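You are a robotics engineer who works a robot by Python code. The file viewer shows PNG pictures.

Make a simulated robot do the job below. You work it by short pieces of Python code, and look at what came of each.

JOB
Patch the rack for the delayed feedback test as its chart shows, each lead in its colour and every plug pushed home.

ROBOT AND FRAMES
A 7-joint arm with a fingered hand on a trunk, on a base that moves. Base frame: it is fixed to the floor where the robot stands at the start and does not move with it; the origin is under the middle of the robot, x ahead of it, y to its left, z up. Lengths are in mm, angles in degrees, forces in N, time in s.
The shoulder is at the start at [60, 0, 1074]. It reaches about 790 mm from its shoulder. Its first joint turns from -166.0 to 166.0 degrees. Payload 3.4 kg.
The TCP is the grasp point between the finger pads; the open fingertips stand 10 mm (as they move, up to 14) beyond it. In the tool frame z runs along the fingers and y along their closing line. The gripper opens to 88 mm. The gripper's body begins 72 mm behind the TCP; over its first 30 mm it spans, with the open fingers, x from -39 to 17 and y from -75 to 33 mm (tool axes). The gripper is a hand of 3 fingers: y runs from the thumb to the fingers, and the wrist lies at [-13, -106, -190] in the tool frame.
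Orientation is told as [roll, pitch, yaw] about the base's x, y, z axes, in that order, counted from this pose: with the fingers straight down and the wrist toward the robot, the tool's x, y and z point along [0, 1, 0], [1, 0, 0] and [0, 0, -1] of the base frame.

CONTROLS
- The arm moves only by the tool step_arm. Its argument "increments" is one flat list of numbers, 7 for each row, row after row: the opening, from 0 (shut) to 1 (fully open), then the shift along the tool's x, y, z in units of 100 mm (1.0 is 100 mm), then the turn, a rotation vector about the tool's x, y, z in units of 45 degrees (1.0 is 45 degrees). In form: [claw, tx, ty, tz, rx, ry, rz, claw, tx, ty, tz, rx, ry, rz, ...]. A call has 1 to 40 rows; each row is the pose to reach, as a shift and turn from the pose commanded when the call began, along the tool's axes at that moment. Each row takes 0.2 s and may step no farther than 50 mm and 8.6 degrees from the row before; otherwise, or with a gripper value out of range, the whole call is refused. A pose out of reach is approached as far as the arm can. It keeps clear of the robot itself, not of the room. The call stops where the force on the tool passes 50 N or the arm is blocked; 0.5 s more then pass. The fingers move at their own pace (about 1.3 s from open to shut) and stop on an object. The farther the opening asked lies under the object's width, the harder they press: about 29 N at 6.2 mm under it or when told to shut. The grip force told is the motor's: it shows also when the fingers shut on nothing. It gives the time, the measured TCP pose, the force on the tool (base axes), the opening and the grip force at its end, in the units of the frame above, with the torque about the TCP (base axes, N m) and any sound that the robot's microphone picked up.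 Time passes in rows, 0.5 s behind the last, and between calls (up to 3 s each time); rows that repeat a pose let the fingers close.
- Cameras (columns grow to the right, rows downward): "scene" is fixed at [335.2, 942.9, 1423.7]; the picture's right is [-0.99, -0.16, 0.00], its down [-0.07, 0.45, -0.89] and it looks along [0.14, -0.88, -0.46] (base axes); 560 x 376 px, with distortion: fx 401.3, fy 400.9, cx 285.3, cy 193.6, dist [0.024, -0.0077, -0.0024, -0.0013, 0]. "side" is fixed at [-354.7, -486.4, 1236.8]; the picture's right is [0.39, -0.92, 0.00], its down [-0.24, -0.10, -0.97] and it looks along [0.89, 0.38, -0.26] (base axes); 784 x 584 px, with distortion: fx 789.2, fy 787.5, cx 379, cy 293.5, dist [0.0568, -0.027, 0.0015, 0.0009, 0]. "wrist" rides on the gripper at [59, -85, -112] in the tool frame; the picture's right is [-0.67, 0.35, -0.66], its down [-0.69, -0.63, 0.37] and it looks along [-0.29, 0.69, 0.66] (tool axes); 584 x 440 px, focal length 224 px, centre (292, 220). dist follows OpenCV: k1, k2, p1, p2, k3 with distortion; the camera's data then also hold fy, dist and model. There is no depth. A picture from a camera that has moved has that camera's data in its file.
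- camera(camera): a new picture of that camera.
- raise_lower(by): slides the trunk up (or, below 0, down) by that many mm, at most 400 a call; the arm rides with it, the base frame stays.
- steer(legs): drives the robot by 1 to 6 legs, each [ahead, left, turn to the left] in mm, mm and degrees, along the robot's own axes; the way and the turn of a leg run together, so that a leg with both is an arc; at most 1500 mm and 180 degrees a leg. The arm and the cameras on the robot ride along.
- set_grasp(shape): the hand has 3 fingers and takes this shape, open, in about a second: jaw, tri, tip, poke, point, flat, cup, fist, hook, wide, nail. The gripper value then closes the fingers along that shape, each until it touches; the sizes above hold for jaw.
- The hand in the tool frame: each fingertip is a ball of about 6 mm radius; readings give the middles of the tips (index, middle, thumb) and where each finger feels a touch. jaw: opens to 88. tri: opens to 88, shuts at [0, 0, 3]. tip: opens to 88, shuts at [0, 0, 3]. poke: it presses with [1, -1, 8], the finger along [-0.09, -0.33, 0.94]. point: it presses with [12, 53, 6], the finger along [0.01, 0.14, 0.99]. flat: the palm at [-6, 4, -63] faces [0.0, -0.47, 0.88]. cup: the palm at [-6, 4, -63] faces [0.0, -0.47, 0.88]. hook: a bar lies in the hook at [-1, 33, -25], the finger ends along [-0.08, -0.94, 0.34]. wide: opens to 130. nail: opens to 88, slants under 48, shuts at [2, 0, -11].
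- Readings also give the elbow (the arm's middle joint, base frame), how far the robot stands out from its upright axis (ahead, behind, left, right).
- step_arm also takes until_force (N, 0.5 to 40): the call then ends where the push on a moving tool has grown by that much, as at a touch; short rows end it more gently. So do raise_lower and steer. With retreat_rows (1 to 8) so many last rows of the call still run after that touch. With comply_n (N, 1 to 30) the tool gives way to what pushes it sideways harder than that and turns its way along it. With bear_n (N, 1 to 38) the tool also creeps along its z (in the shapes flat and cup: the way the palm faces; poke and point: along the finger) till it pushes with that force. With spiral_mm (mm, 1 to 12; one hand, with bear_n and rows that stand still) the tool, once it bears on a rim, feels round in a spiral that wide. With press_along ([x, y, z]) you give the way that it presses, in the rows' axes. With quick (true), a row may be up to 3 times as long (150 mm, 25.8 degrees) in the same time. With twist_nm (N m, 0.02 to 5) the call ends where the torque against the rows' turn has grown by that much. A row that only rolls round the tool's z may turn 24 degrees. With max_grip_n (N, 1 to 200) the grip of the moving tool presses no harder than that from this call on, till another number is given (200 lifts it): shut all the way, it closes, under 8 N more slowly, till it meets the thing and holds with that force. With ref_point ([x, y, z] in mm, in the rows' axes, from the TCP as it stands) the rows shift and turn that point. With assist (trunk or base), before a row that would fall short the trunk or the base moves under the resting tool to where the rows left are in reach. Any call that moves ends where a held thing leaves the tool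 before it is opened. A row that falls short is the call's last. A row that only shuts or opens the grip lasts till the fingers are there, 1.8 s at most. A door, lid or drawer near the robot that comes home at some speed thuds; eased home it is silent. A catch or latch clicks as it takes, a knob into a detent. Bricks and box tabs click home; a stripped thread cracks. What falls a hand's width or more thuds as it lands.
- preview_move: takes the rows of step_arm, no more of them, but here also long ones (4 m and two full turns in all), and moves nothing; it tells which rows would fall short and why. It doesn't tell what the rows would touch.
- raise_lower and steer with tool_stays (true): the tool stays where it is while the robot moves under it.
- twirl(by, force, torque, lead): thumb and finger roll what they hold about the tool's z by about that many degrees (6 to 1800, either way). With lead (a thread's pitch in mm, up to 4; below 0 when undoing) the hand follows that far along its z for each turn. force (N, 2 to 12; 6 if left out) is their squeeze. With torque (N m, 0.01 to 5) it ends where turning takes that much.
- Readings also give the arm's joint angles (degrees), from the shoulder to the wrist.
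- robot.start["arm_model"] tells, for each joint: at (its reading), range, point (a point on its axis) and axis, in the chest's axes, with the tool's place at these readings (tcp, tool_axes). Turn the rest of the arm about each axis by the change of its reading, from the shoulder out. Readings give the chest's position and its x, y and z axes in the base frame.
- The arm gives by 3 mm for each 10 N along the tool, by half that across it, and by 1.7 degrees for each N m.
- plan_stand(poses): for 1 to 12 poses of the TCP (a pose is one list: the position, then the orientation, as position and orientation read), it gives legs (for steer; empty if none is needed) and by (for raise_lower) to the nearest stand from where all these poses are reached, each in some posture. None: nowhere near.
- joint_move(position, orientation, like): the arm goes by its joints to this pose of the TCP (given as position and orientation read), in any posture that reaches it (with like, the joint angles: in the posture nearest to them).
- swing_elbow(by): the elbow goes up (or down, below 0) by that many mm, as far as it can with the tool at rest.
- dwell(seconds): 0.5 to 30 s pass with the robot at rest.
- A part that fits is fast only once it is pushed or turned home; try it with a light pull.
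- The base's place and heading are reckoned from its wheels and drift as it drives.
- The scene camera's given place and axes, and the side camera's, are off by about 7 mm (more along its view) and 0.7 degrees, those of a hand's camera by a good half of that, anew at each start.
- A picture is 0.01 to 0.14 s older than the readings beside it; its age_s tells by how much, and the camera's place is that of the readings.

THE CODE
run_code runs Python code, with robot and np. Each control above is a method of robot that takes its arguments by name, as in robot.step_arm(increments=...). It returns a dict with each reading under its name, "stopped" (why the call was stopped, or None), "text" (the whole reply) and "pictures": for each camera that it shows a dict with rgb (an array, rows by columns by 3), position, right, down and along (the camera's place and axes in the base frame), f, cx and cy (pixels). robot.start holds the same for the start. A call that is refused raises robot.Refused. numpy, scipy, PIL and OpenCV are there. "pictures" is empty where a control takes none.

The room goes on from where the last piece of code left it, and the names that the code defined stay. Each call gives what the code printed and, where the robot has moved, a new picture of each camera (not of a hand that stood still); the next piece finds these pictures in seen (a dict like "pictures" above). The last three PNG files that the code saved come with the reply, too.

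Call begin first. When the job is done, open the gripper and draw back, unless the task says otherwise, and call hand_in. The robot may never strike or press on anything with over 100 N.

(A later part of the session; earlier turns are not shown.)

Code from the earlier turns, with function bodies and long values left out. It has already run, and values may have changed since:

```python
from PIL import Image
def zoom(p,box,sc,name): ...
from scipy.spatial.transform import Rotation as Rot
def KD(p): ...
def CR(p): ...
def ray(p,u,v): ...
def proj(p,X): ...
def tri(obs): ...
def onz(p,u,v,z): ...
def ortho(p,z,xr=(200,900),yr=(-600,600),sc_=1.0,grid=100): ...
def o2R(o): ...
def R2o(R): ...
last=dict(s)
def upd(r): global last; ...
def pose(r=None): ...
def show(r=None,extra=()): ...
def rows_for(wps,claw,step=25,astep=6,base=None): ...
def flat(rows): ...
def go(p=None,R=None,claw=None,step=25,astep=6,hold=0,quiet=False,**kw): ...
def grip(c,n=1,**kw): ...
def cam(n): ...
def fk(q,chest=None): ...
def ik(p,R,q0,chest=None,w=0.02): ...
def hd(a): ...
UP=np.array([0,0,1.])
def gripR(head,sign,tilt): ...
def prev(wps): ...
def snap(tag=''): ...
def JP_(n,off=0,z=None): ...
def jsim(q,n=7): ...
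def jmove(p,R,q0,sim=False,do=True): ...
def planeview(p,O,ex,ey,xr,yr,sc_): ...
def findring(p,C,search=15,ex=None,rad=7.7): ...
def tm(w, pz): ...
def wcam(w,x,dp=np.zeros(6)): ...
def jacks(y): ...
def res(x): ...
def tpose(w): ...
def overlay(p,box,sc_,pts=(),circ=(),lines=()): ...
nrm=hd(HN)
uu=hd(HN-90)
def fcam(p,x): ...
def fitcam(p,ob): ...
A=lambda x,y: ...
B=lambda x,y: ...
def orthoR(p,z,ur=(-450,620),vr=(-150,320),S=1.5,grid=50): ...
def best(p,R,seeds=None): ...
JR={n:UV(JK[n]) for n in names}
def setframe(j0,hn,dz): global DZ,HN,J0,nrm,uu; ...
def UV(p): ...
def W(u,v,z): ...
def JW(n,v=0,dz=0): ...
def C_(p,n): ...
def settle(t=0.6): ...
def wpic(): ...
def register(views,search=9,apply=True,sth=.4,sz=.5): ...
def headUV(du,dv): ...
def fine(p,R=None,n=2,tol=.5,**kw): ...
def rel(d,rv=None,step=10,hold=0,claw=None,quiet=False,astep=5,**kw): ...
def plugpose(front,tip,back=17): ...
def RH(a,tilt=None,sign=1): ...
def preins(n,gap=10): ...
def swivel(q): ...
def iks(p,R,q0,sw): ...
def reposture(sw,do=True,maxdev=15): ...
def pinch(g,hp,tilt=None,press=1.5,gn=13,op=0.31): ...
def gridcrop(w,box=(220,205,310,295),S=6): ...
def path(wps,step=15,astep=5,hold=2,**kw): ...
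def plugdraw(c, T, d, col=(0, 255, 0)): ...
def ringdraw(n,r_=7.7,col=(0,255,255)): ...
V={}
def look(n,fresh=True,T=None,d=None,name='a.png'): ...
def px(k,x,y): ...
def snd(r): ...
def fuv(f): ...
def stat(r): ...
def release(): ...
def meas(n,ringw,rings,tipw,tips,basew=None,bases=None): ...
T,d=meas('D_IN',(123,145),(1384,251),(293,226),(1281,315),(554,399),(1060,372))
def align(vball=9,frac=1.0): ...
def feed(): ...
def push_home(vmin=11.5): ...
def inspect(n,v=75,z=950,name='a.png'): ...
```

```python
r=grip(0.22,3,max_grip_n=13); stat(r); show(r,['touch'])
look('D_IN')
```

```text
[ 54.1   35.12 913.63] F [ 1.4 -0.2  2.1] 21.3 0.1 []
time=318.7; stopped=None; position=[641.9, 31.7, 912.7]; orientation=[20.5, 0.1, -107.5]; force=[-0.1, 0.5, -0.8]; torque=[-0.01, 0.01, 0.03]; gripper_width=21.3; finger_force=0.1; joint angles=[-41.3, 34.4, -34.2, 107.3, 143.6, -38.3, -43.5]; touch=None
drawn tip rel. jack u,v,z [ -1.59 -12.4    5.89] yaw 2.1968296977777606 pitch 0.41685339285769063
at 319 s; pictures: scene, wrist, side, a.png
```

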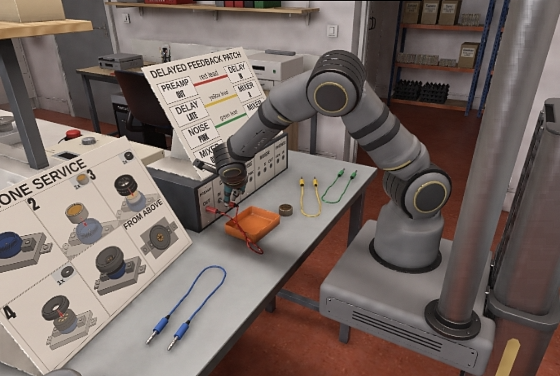

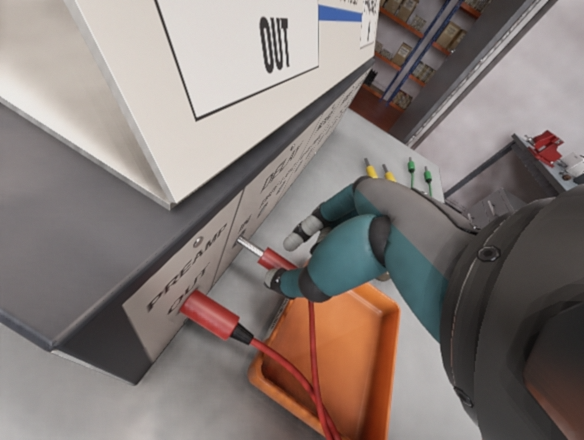

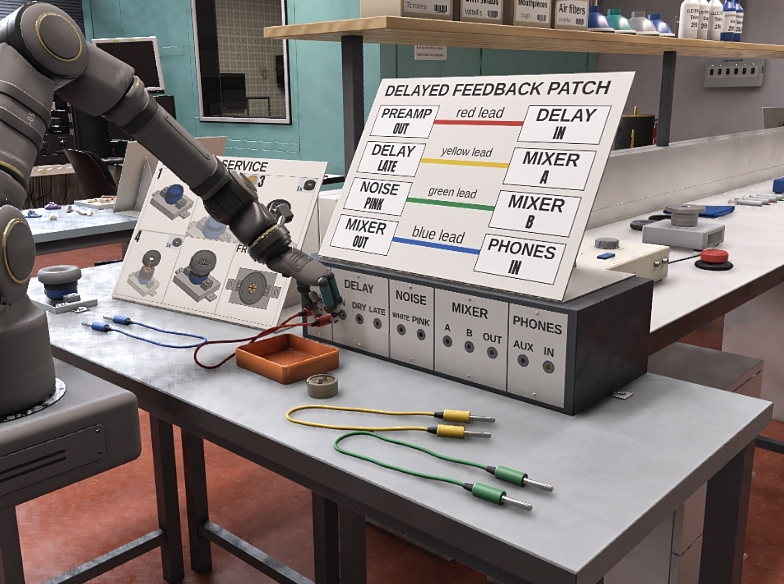

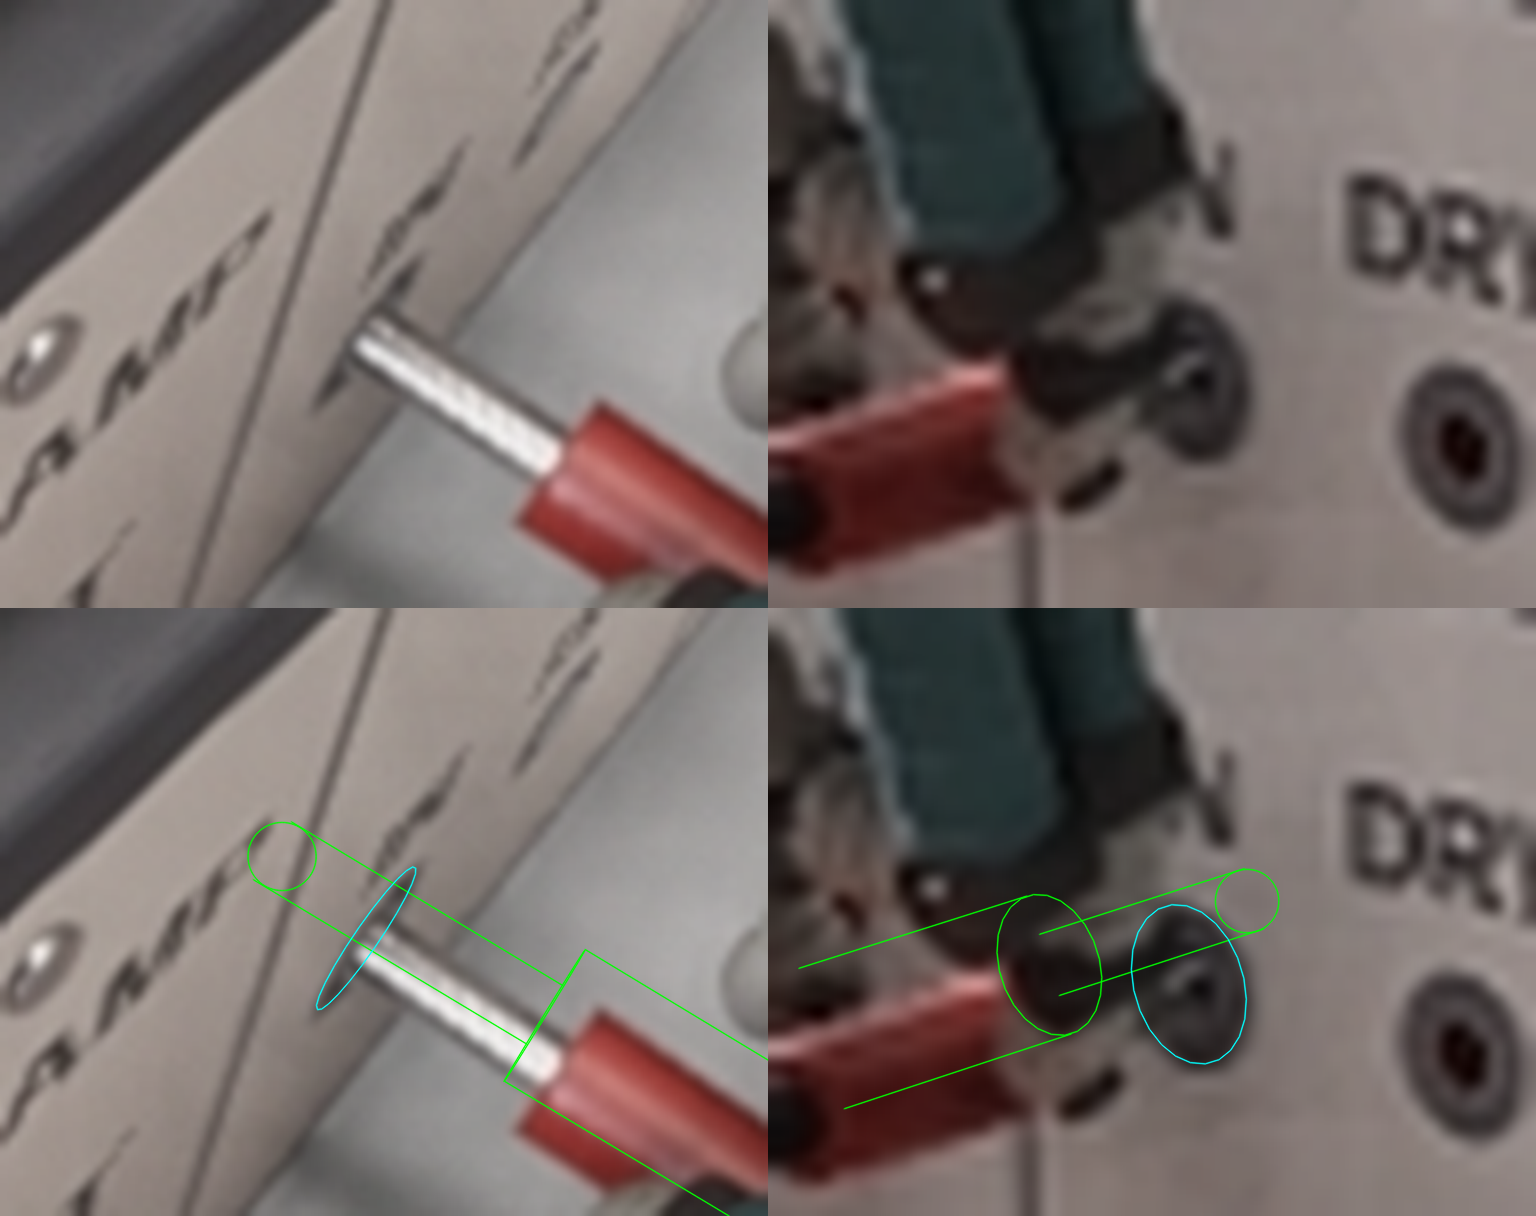

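```python
def regrip(n,vfront,droop,dz=1.2):
    R=RH(0); P=JW(n,vfront+18,-droop+dz)+uu*1.2
    go(P,R,step=3,astep=2,hold=2,quiet=True); e=P-pose()[0]; print('err',fuv(e))
    if abs(e[2])>.7: rel(e*.7,hold=1,quiet=True)
    grip(0.0,2,max_grip_n=6); r=grip(0.0,2,max_grip_n=14); stat(r); print(r.get('touch'),r['fingertips'])
    r=rel(UP*droop+nrm*1.5,hold=2,quiet=True); stat(r); print(r.get('touch'))
regrip('D_IN',22,1.3)
look('D_IN')
```

```text
err [0.4 0.6 4.2]
[ 52.57  40.65 904.83] F [-0.5  0.8 -0.1] 7.9 6.8 []
[[1.4, 7.4, -1.6], None, [0.7, -4.7, -2.3]] [[1.4, 7.8, 2.2], [-8.0, -2.5, -47.7], [0.1, -8.3, 1.4]]
[ 52.75  40.59 904.43] F [-0.8  5.1 -2.5] 7.0 14.0 []
[[4.0, 6.0, -1.0], None, [1.0, -4.8, -2.8]]
drawn tip rel. jack u,v,z [-0.41 -7.82 -3.57] yaw -0.13110353347286266 pitch -0.03350546236072965
at 325 s; pictures: scene, wrist, side, a.png
```

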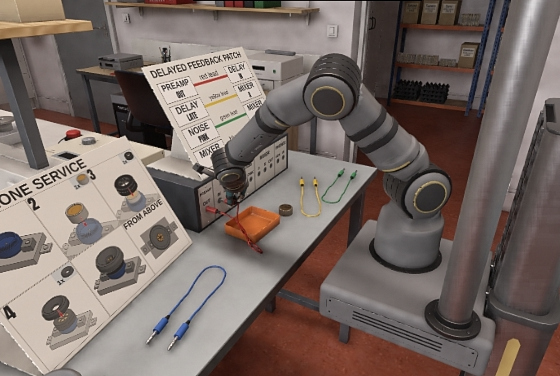

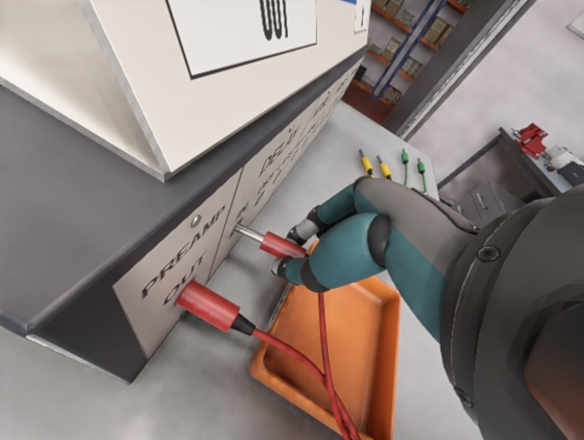

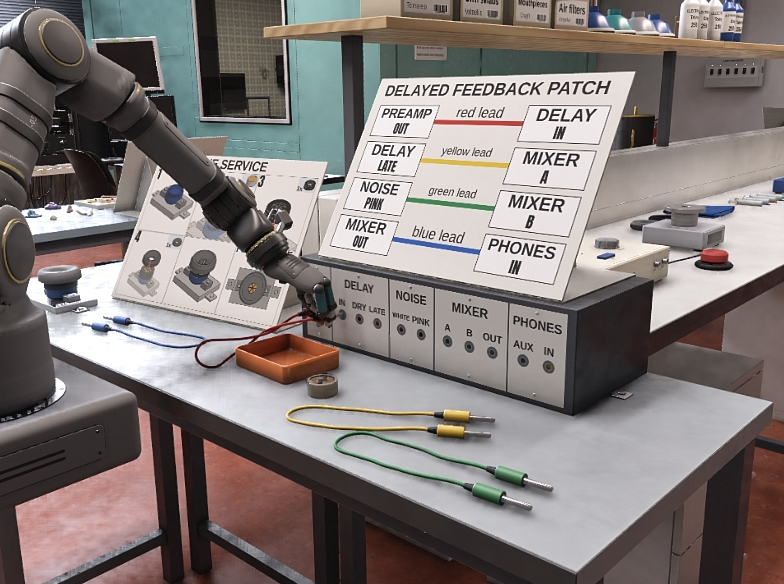

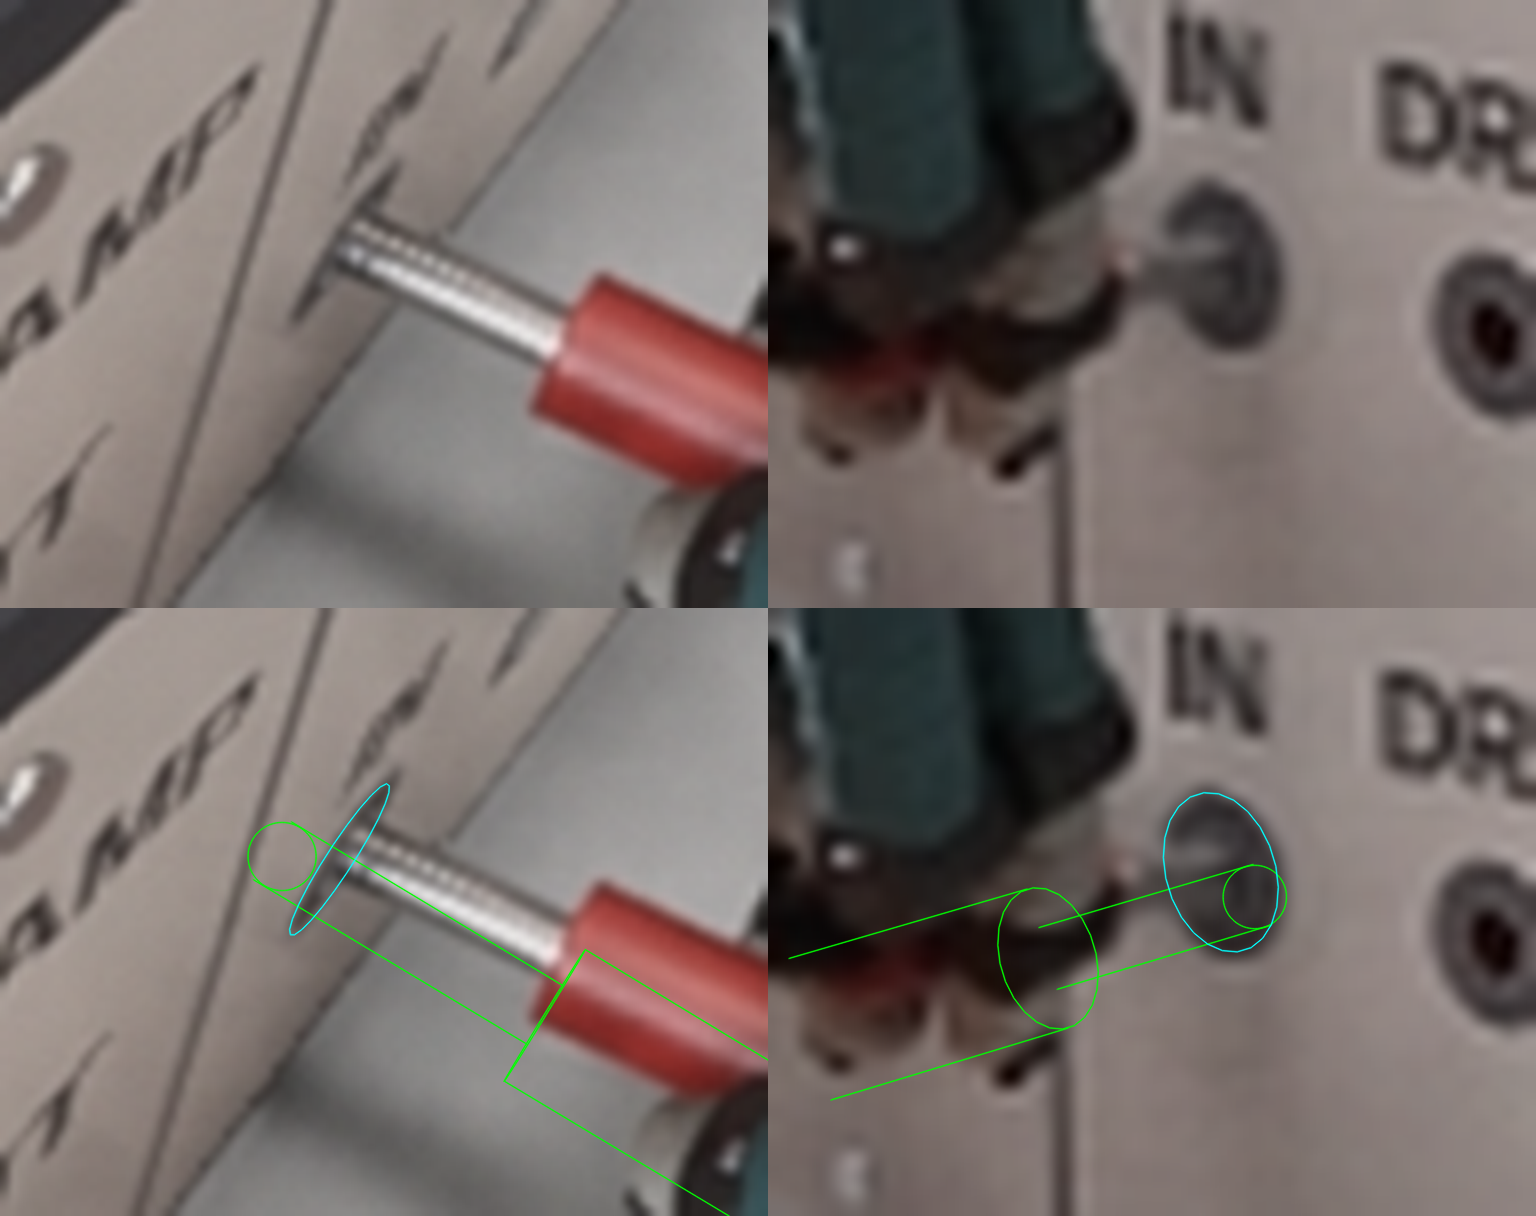

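```python
rel(-UP*1.5,hold=1,quiet=True)
r=grip(0.25,3,max_grip_n=13); stat(r)
P=JW('D_IN',62,1.5)+uu*0.8
go(P,RH(0),step=4,hold=2,quiet=True); e=P-pose()[0]; print('err',fuv(e))
if np.abs(e).max()>.8: rel(e*.8,hold=2,quiet=True)
print(UV(pose()[0]))
look('D_IN',T=JW('D_IN',-8),d=nrm)
```

```text
[ 51.99  40.54 902.33] F [-0.3  1.  -1.2] 24.0 0.0 []
err [-1.2  3.3 -0.9]
[ 51.7   61.77 907.43]
drawn tip rel. jack u,v,z [ 0. -8.  0.] yaw -7.844284819190027e-15 pitch 0.0
at 331 s; pictures: scene, wrist, side, a.png
```

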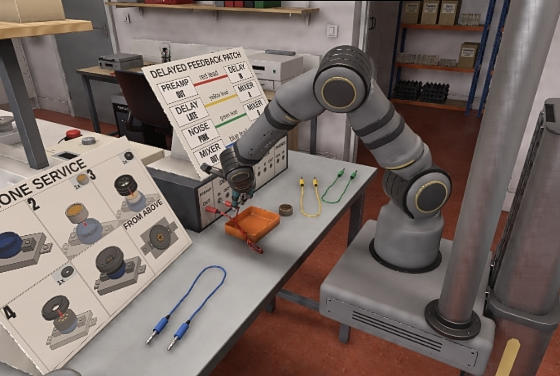

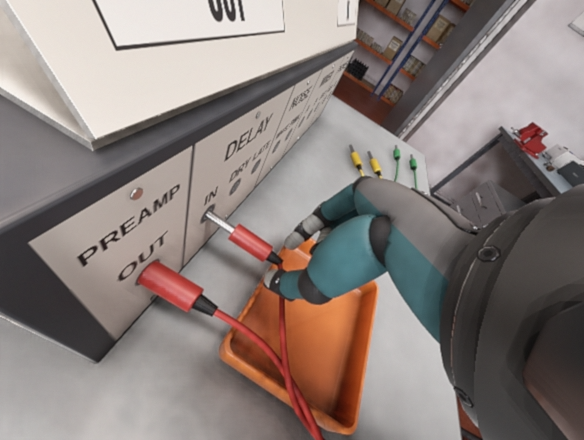

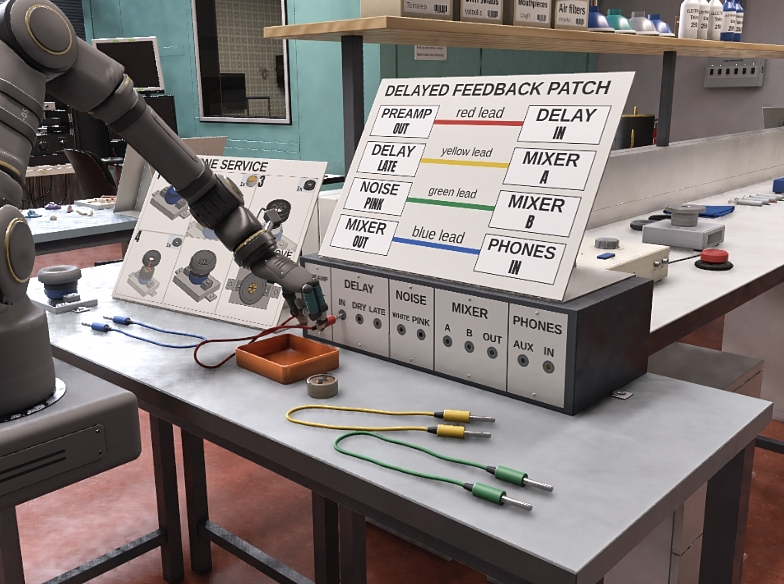

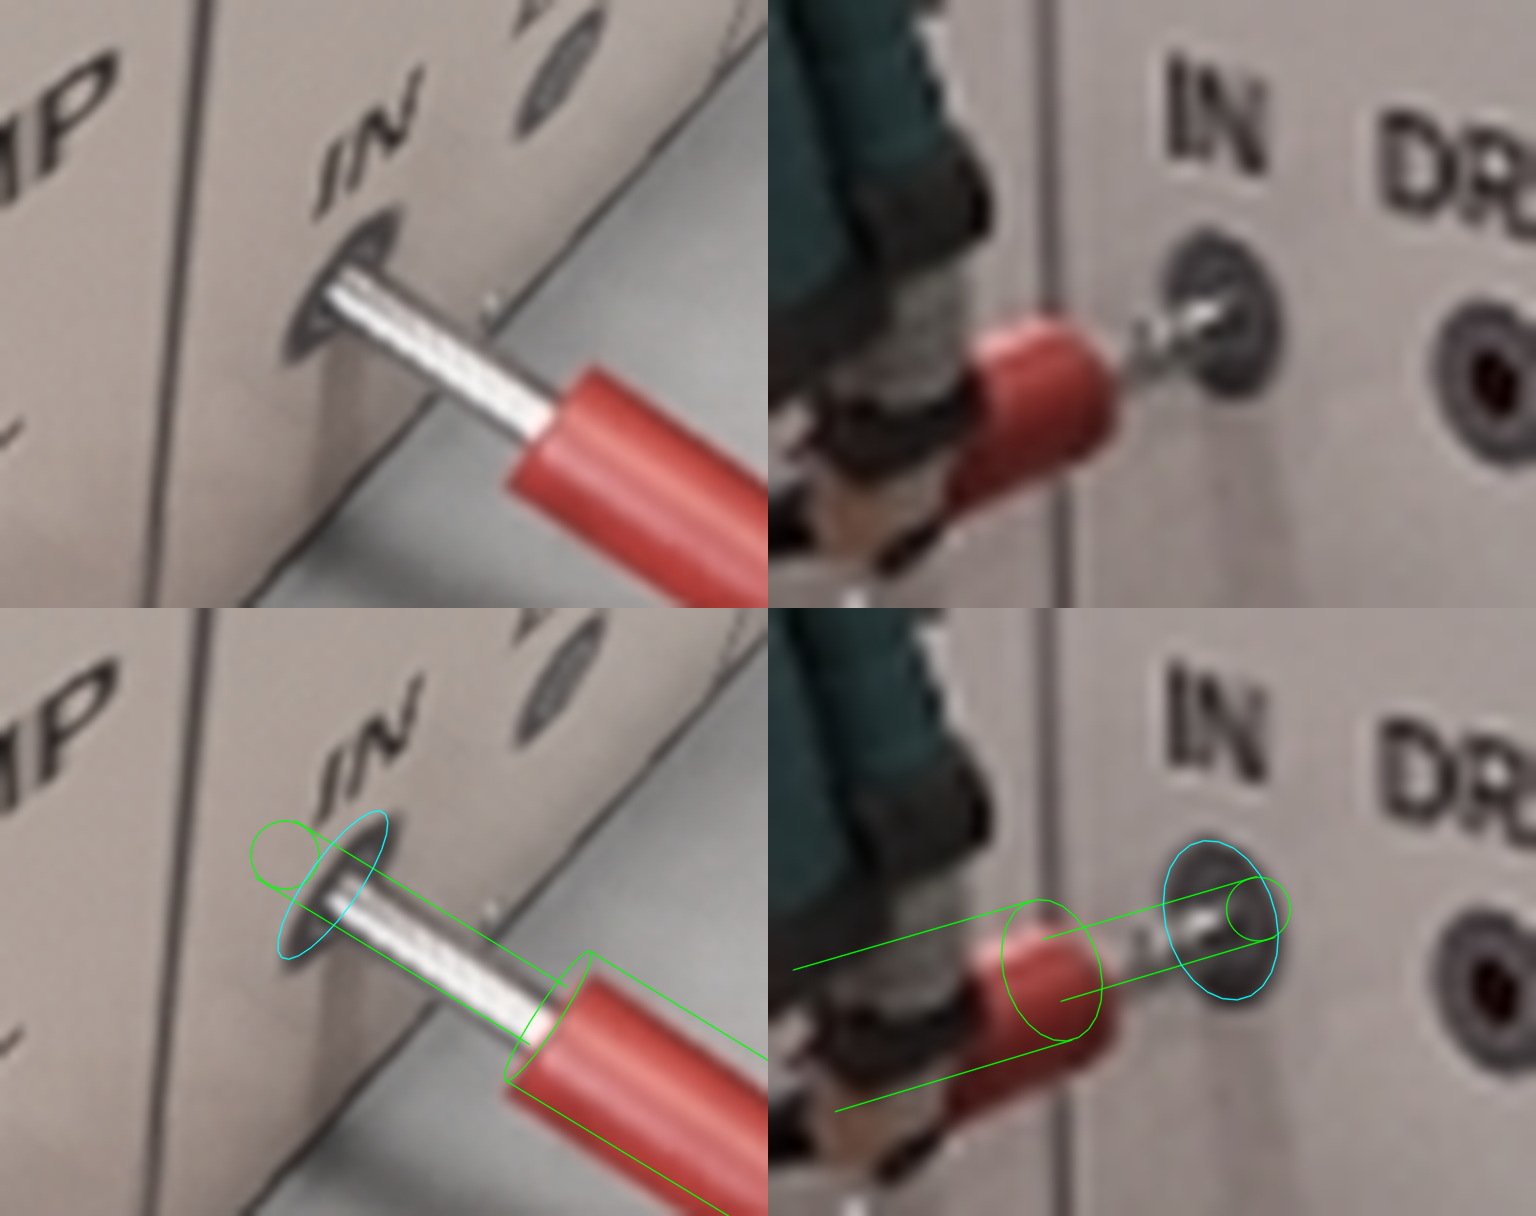

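```python
P=JW('D_IN',61,-5.3)+uu*2.0
rel(P-pose()[0],step=3,hold=2,quiet=True); print(UV(pose()[0]))
r=grip(0.05,3,max_grip_n=10); stat(r); print(r.get('touch'),r['fingertips'])
r=rel(UP*5.5-uu*1.2,step=2,hold=2,quiet=True); stat(r); print(r.get('touch'))
look('D_IN',T=JW('D_IN',-8),d=nrm)
```

```text
[ 55.87  61.56 900.83]
[ 55.94  62.06 900.83] F [-0.2 -0.   0. ] 4.2 3.3 []
[[2.7, 1.5, 3.4], None, [1.1, -4.2, 2.0]] [[2.0, 4.8, 3.5], [-7.6, -2.4, -46.8], [-0.5, -9.3, 1.6]]
[ 53.66  61.6  906.83] F [-0.1  0.1  0.1] 0.3 0.8 []
[[1.4, 1.3, 4.1], None, [0.2, -6.0, 2.9]]
drawn tip rel. jack u,v,z [ 0. -8.  0.] yaw -7.844284819190027e-15 pitch 0.0
at 335 s; pictures: scene, wrist, side, a.png
```

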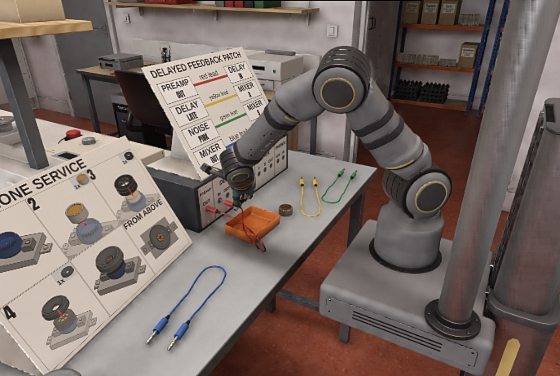

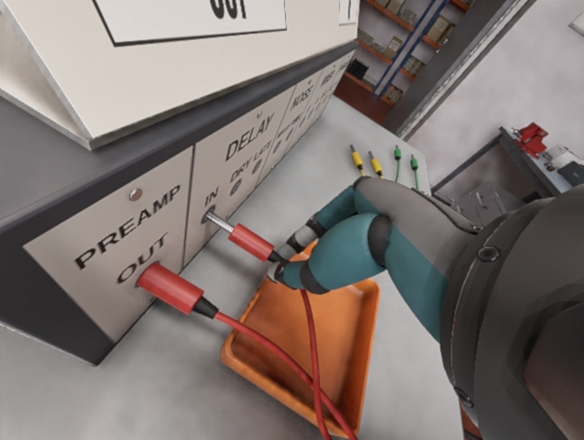

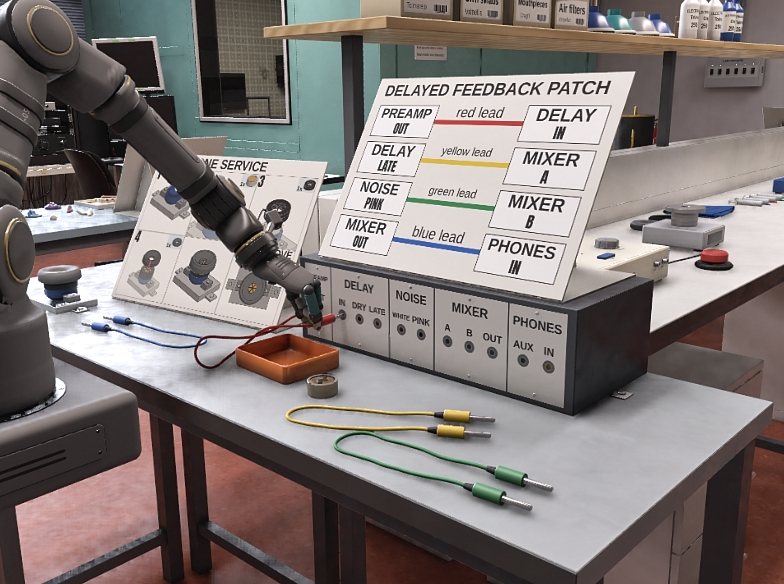

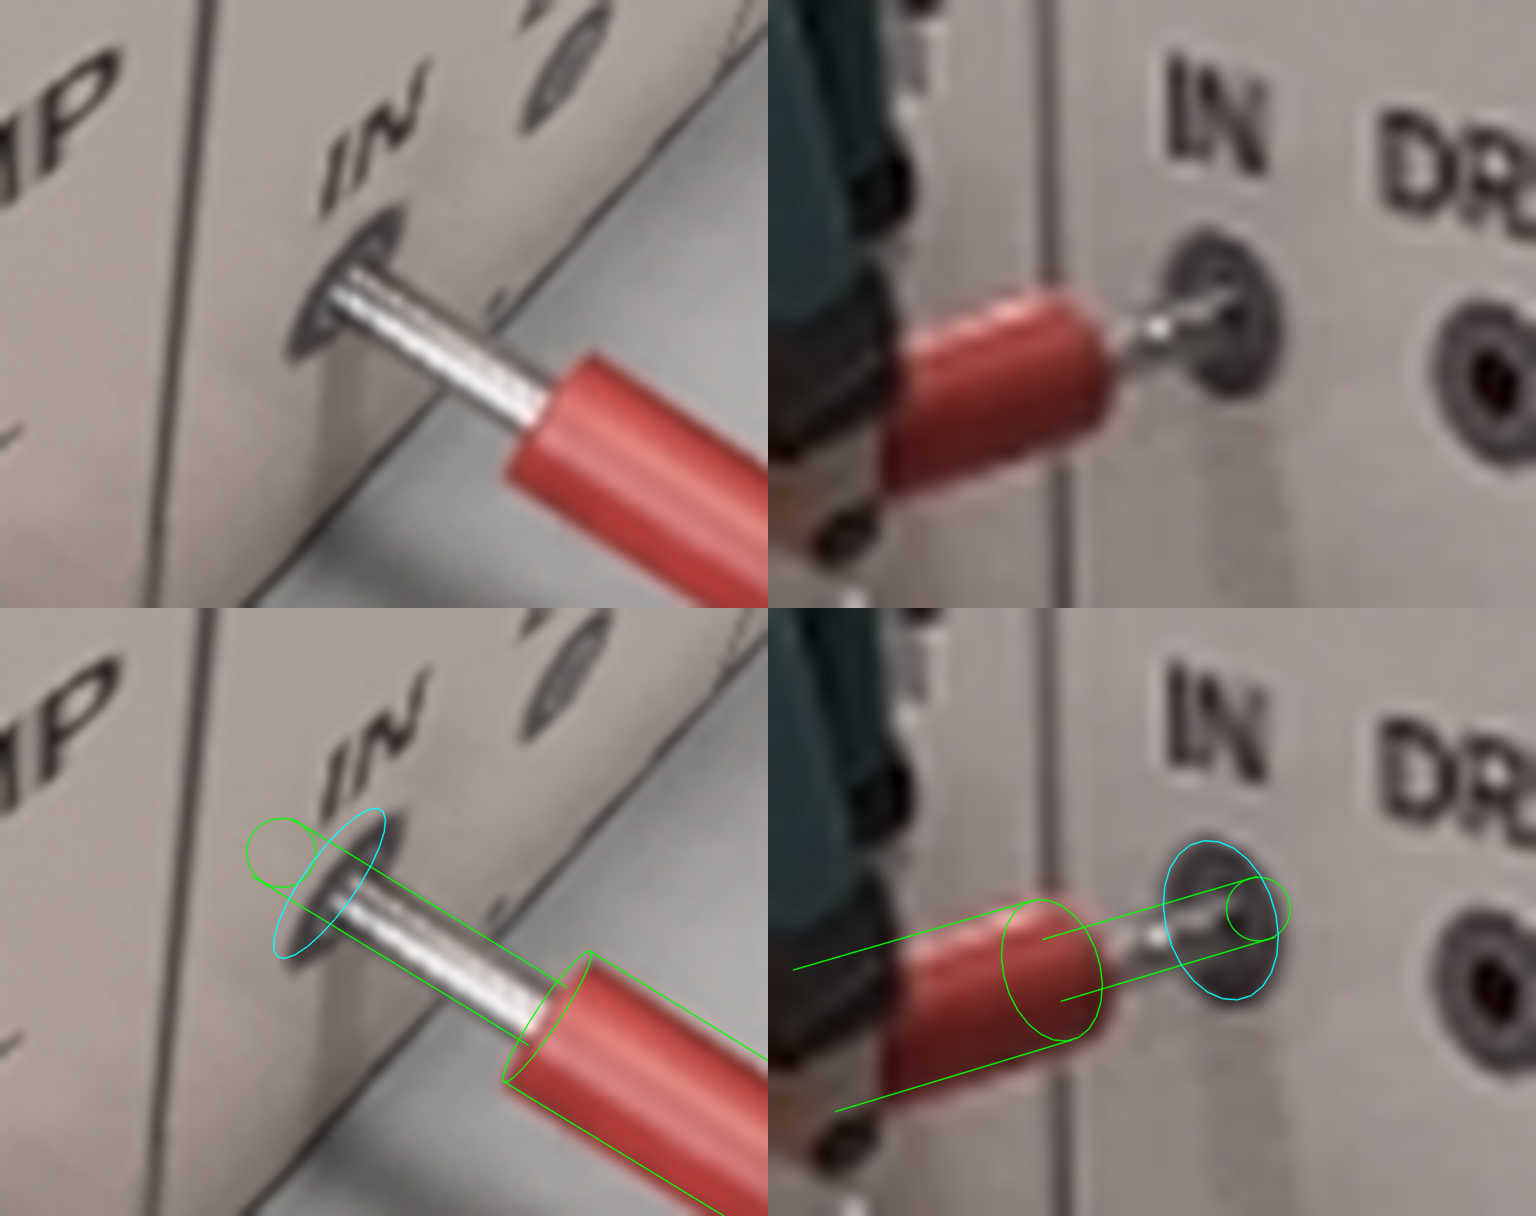

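```python
def push_back(vmin=29.5):
    snapped=False; extra=0
    for i in range(18):
        r=rel(nrm*(1.5 if snapped else 3),step=1.5,hold=2,quiet=True,until_force=12,max_grip_n=40); F=stat(r); print('     ',r.get('touch'))
        if snapped: extra+=1
        if any('snap' in x for x in snd(r)): snapped=True
        if r['stopped'] or F[1]>22 or UV(pose()[0])[1]<vmin or abs(F[0])>6 or abs(F[2])>7 or extra>=2: break
    print('snapped',snapped,last['torque']); return snapped
sn=push_back()
look('D_IN',T=JW('D_IN',-30),d=nrm)
```

```text
[ 53.52  57.93 907.53] F [-0.1  1.8 -0.2] 1.1 0.1 []
      [[1.2, 1.2, 3.9], None, [-0.9, -5.6, 2.5]]
[ 52.48  56.82 906.13] F [-0.2  2.  -0.2] 1.2 0.8 []
      [[2.2, 2.4, 4.1], None, [-0.3, -6.5, 2.9]]
[ 54.25  54.91 905.83] F [0.1 3.4 0.6] 1.2 0.4 []
      [[2.5, 2.9, 5.3], None, [-1.7, -5.7, 3.0]]
[ 53.76  52.65 906.93] F [0.  5.6 0.3] 1.2 0.3 []
      [[2.7, 3.8, 4.6], None, [-0.1, -5.6, 3.7]]
[ 54.93  47.88 908.13] F [ 0.4  4.5 -0. ] 1.2 0.7 []
      [[2.7, 4.5, 4.7], None, [-0.6, -5.6, 3.2]]
[ 55.14  45.79 907.83] F [0.  6.5 0.4] 1.2 0.6 []
      [[2.9, 4.4, 5.7], None, [-0.2, -6.5, 2.7]]
[ 54.98  44.15 907.73] F [0.  9.5 0.1] 1.1 0.7 []
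      [[3.4, 5.5, 5.2], None, [0.9, -6.7, 3.3]]
[ 53.96  41.   906.23] F [0.6 6.2 1.2] 1.2 0.6 []
      [[1.7, 4.0, 4.0], None, [-0.7, -9.4, 2.6]]
[ 55.76  37.39 907.43] F [-0.2  8.4  0.8] 1.1 0.8 []
      [[0.8, 4.0, 4.1], None, [-2.7, -8.6, 1.7]]
[ 54.14  35.84 907.03] F [ 0.1 10.2  0.5] 1.1 0.4 []
      [[1.6, 3.6, 4.1], None, [-4.8, -10.1, 2.1]]
[ 53.5   29.28 905.93] F [-0.2  2.8 -1.1] 1.1 0.8 []
      [[0.1, 5.3, 2.1], None, [-2.3, -9.2, 0.9]]
snapped False [-0.01, -0.01, -0.02]
drawn tip rel. jack u,v,z [  0. -30.   0.] yaw -7.844284819190027e-15 pitch 0.0
at 349 s; pictures: scene, wrist, side, a.png
```

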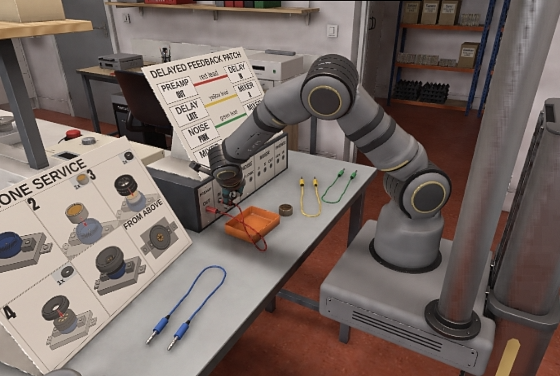

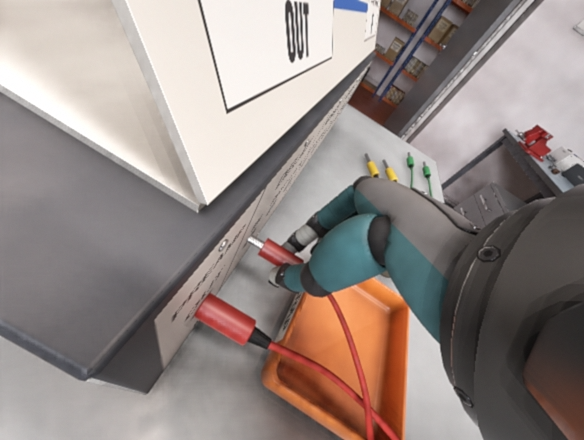

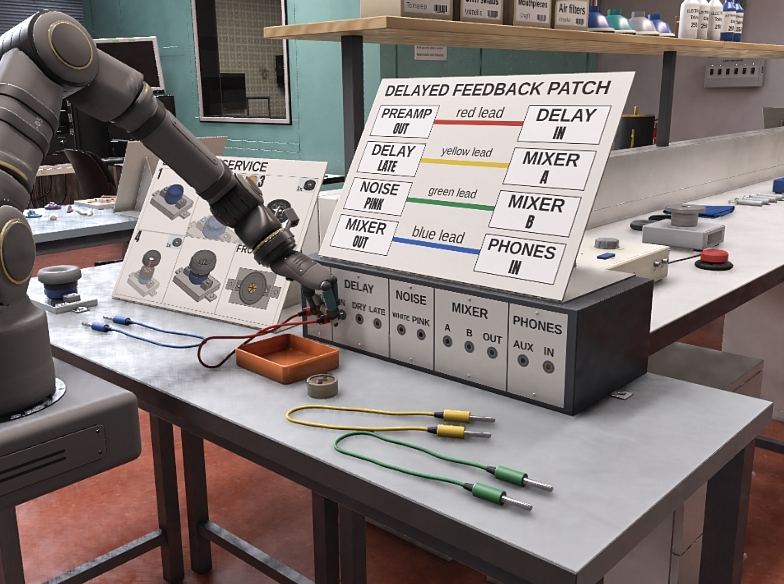

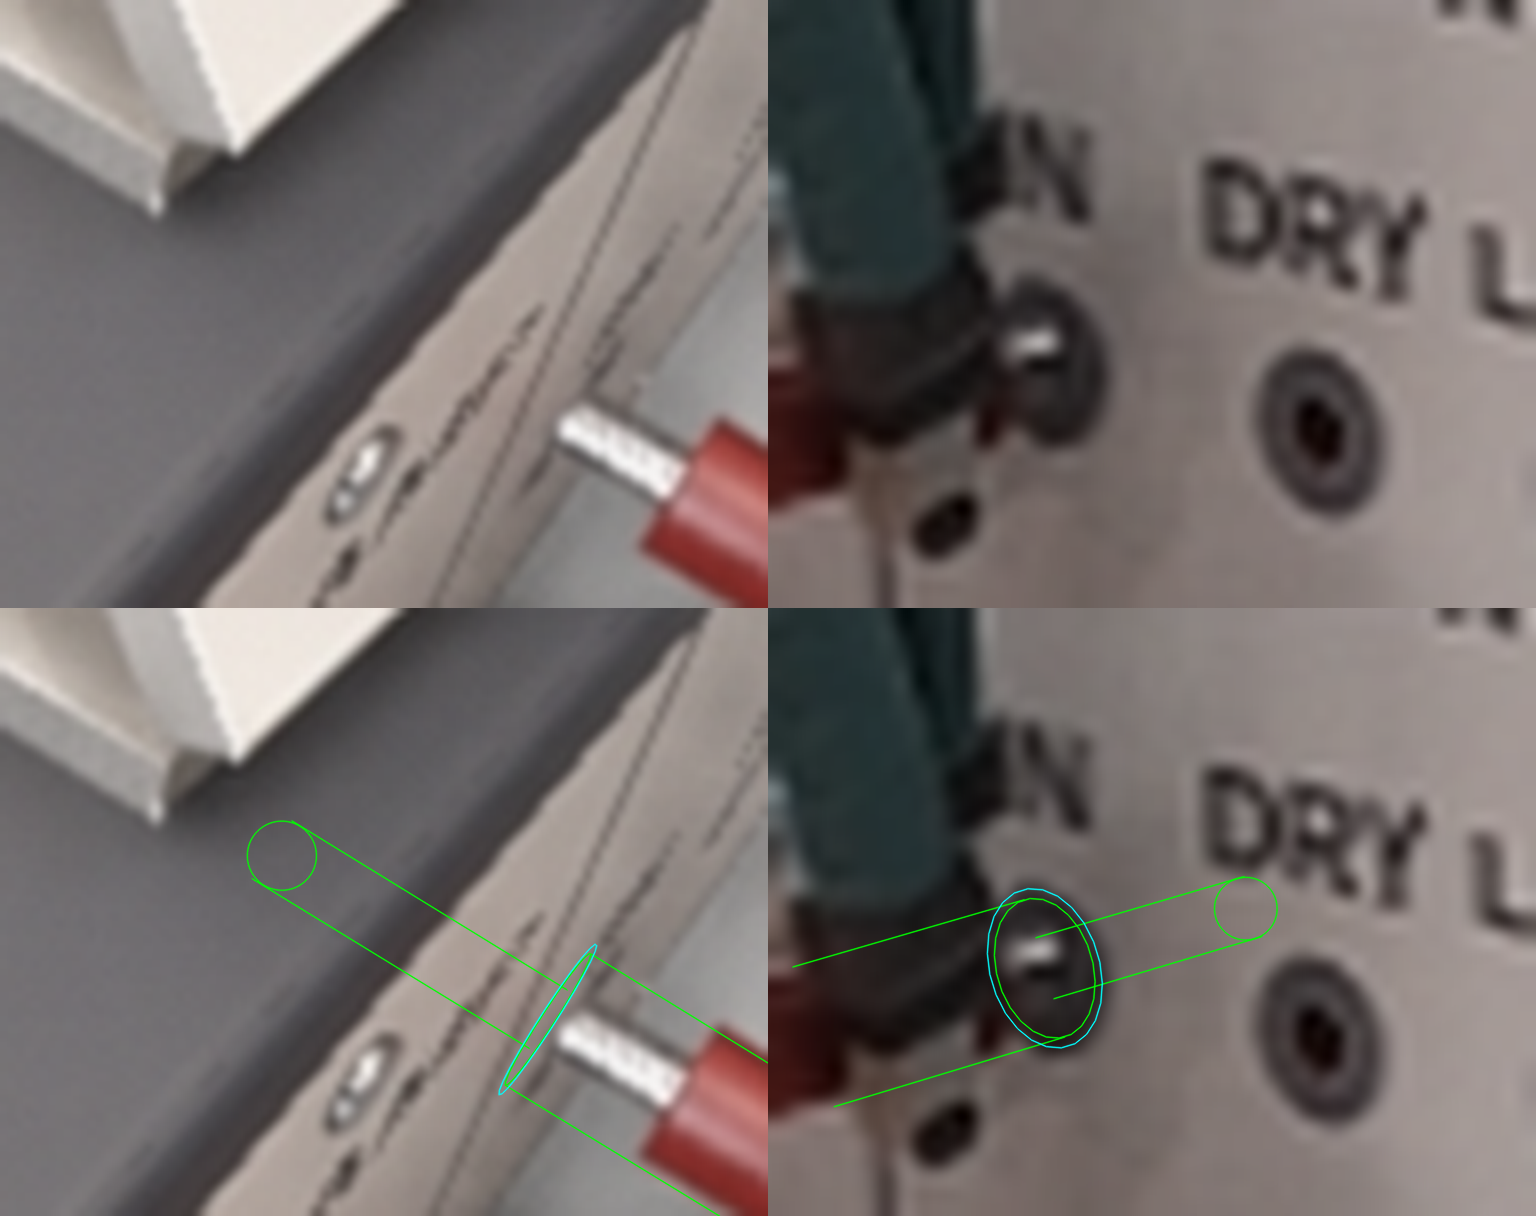

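```python
grip(0.24,2); print(UV(pose()[0]))
P=JW('D_IN',29.5,2.3)+uu*1.2
rel(P-pose()[0],step=3,hold=3,quiet=True); print(UV(pose()[0]),UV(wpic()['tp'][0]))
grip(0.0,2,max_grip_n=6); r=grip(0.0,2,max_grip_n=14); stat(r); print(r.get('touch'),r['fingertips'])
r=settle(1); stat(r); print(r.get('touch'),r['fingertips'])
```

```text
[ 54.31  28.57 905.73]
[ 52.8   30.59 908.43] [ 53.73  31.04 907.61]
[ 52.61  30.66 908.43] F [-0.6  0.3  0.2] 7.4 14.0 []
[[1.2, 5.9, 3.4], None, [0.2, -6.5, 3.3]] [[1.1, 9.5, 2.8], [-7.2, -2.0, -49.3], [-0.3, -10.2, 3.8]]
[ 52.61  30.66 908.43] F [-0.6  0.5 -0.2] 7.7 14.0 []
[[1.5, 5.7, 3.7], None, [-0.4, -6.9, 3.5]] [[1.1, 9.5, 2.8], [-6.9, -1.1, -48.0], [-0.3, -10.2, 3.8]]
at 354 s; pictures: scene, wrist, side
```

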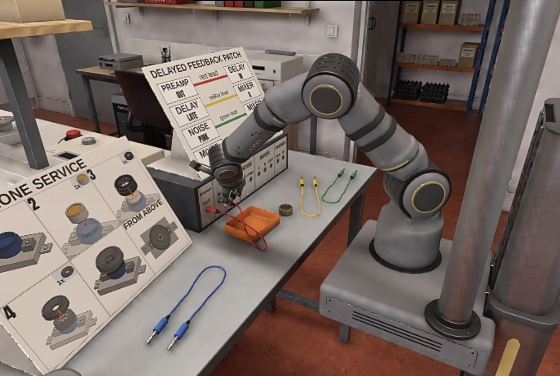

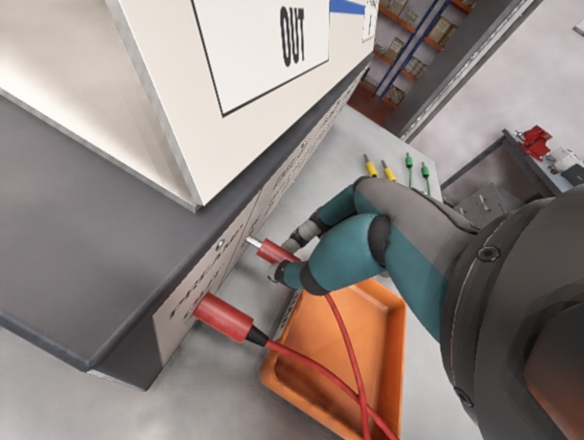

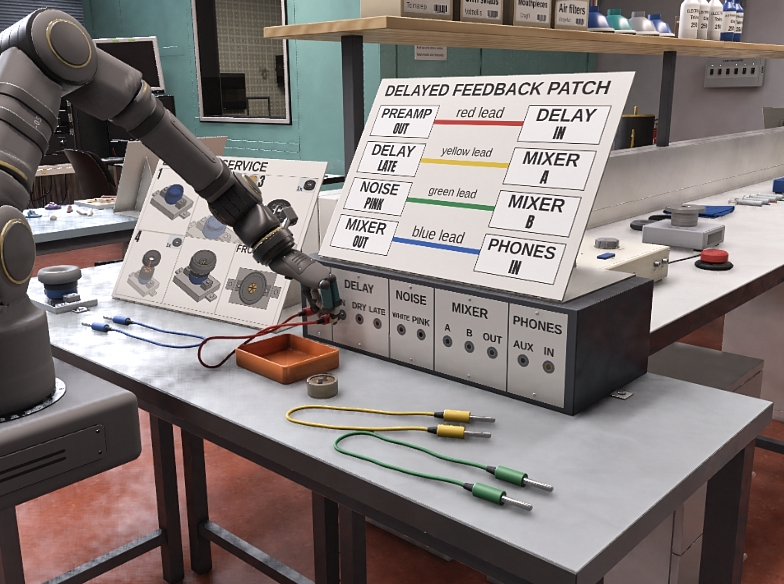

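```python
def push_home(vmin=11.5,gn=22):
    r=grip(0.0,1,max_grip_n=gn); snapped=False; extra=0
    for i in range(16):
        r=rel(nrm*(1.5 if snapped else 3.5),step=1.75,hold=0 if not snapped else 2,quiet=True,until_force=13); F=stat(r); print('      ',r.get('touch'))
        if snapped: extra+=1
        if any('snap' in x for x in snd(r)): snapped=True
        if r['stopped'] or F[1]>22 or UV(pose()[0])[1]<vmin or abs(F[0])>6 or abs(F[2])>5 or extra>=2: break
    print('snapped',snapped,last['torque']); return snapped
if push_home():
    release(); w5=inspect('D_IN')
else: look('D_IN',T=JW('D_IN',-30),d=nrm)
```

```text
[ 52.91  28.22 908.53] F [-1.9  7.8 -0.2] 6.8 22.4 []
       [[0.2, 6.8, 3.6], None, [-0.8, -6.9, 2.6]]
[ 53.68  27.09 909.03] F [-2.6 13.7  0.7] 6.9 21.9 []
       [[1.6, 7.2, 3.3], None, [-1.8, -6.8, 2.0]]
[ 52.99  25.75 908.83] F [-3.2 16.1  0.9] 6.7 21.6 []
       [[1.5, 6.5, 3.4], None, [-4.3, -7.1, 2.1]]
[ 52.72  20.53 908.33] F [-2.  10.8 -0.6] 6.8 21.6 []
       [[0.8, 6.8, 3.1], None, [-1.0, -7.5, 1.5]]
[ 53.53  16.85 907.93] F [-1.6 12.5  0.2] 6.8 21.9 ['heard: snap']
       [[0.9, 6.9, 3.2], None, [-0.7, -6.8, 1.9]]
[ 53.49  16.44 908.03] F [-2.3 16.2  0.2] 6.8 22.5 []
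       [[1.4, 7.6, 3.0], None, [-1.4, -6.9, 2.0]]
[ 52.94  13.98 908.43] F [-2.4 16.7 -0.2] 7.0 21.8 []
       [[1.4, 7.1, 2.9], None, [-4.2, -7.3, 1.4]]
snapped True [0.03, 0.04, -0.17]
[ 53.5   16.75 908.53] F [-0.6  6.3 -0.4] 7.0 21.7 []
[ 53.24  16.63 908.13] F [-0.9  2.3  0.5] 7.2 22.0 []
[ 53.39  16.15 907.83] F [-0.3  0.3  0.4] 25.4 0.1 []
[ 53.72  30.79 937.73] F [0.2 0.9 0. ] 25.2 0.1 []
time=368.0; stopped=None; position=[604.4, 48.4, 948.0]; orientation=[20.0, 0.2, -109.4]; force=[0.5, 0.3, -1.1]; torque=[-0.01, -0.01, 0.0]; gripper_width=25.2; finger_force=0.0; joint angles=[-43.0, 21.6, -31.7, 115.4, 137.3, -45.8, -39.2]
at 369 s; pictures: scene, wrist, side, a.png
```

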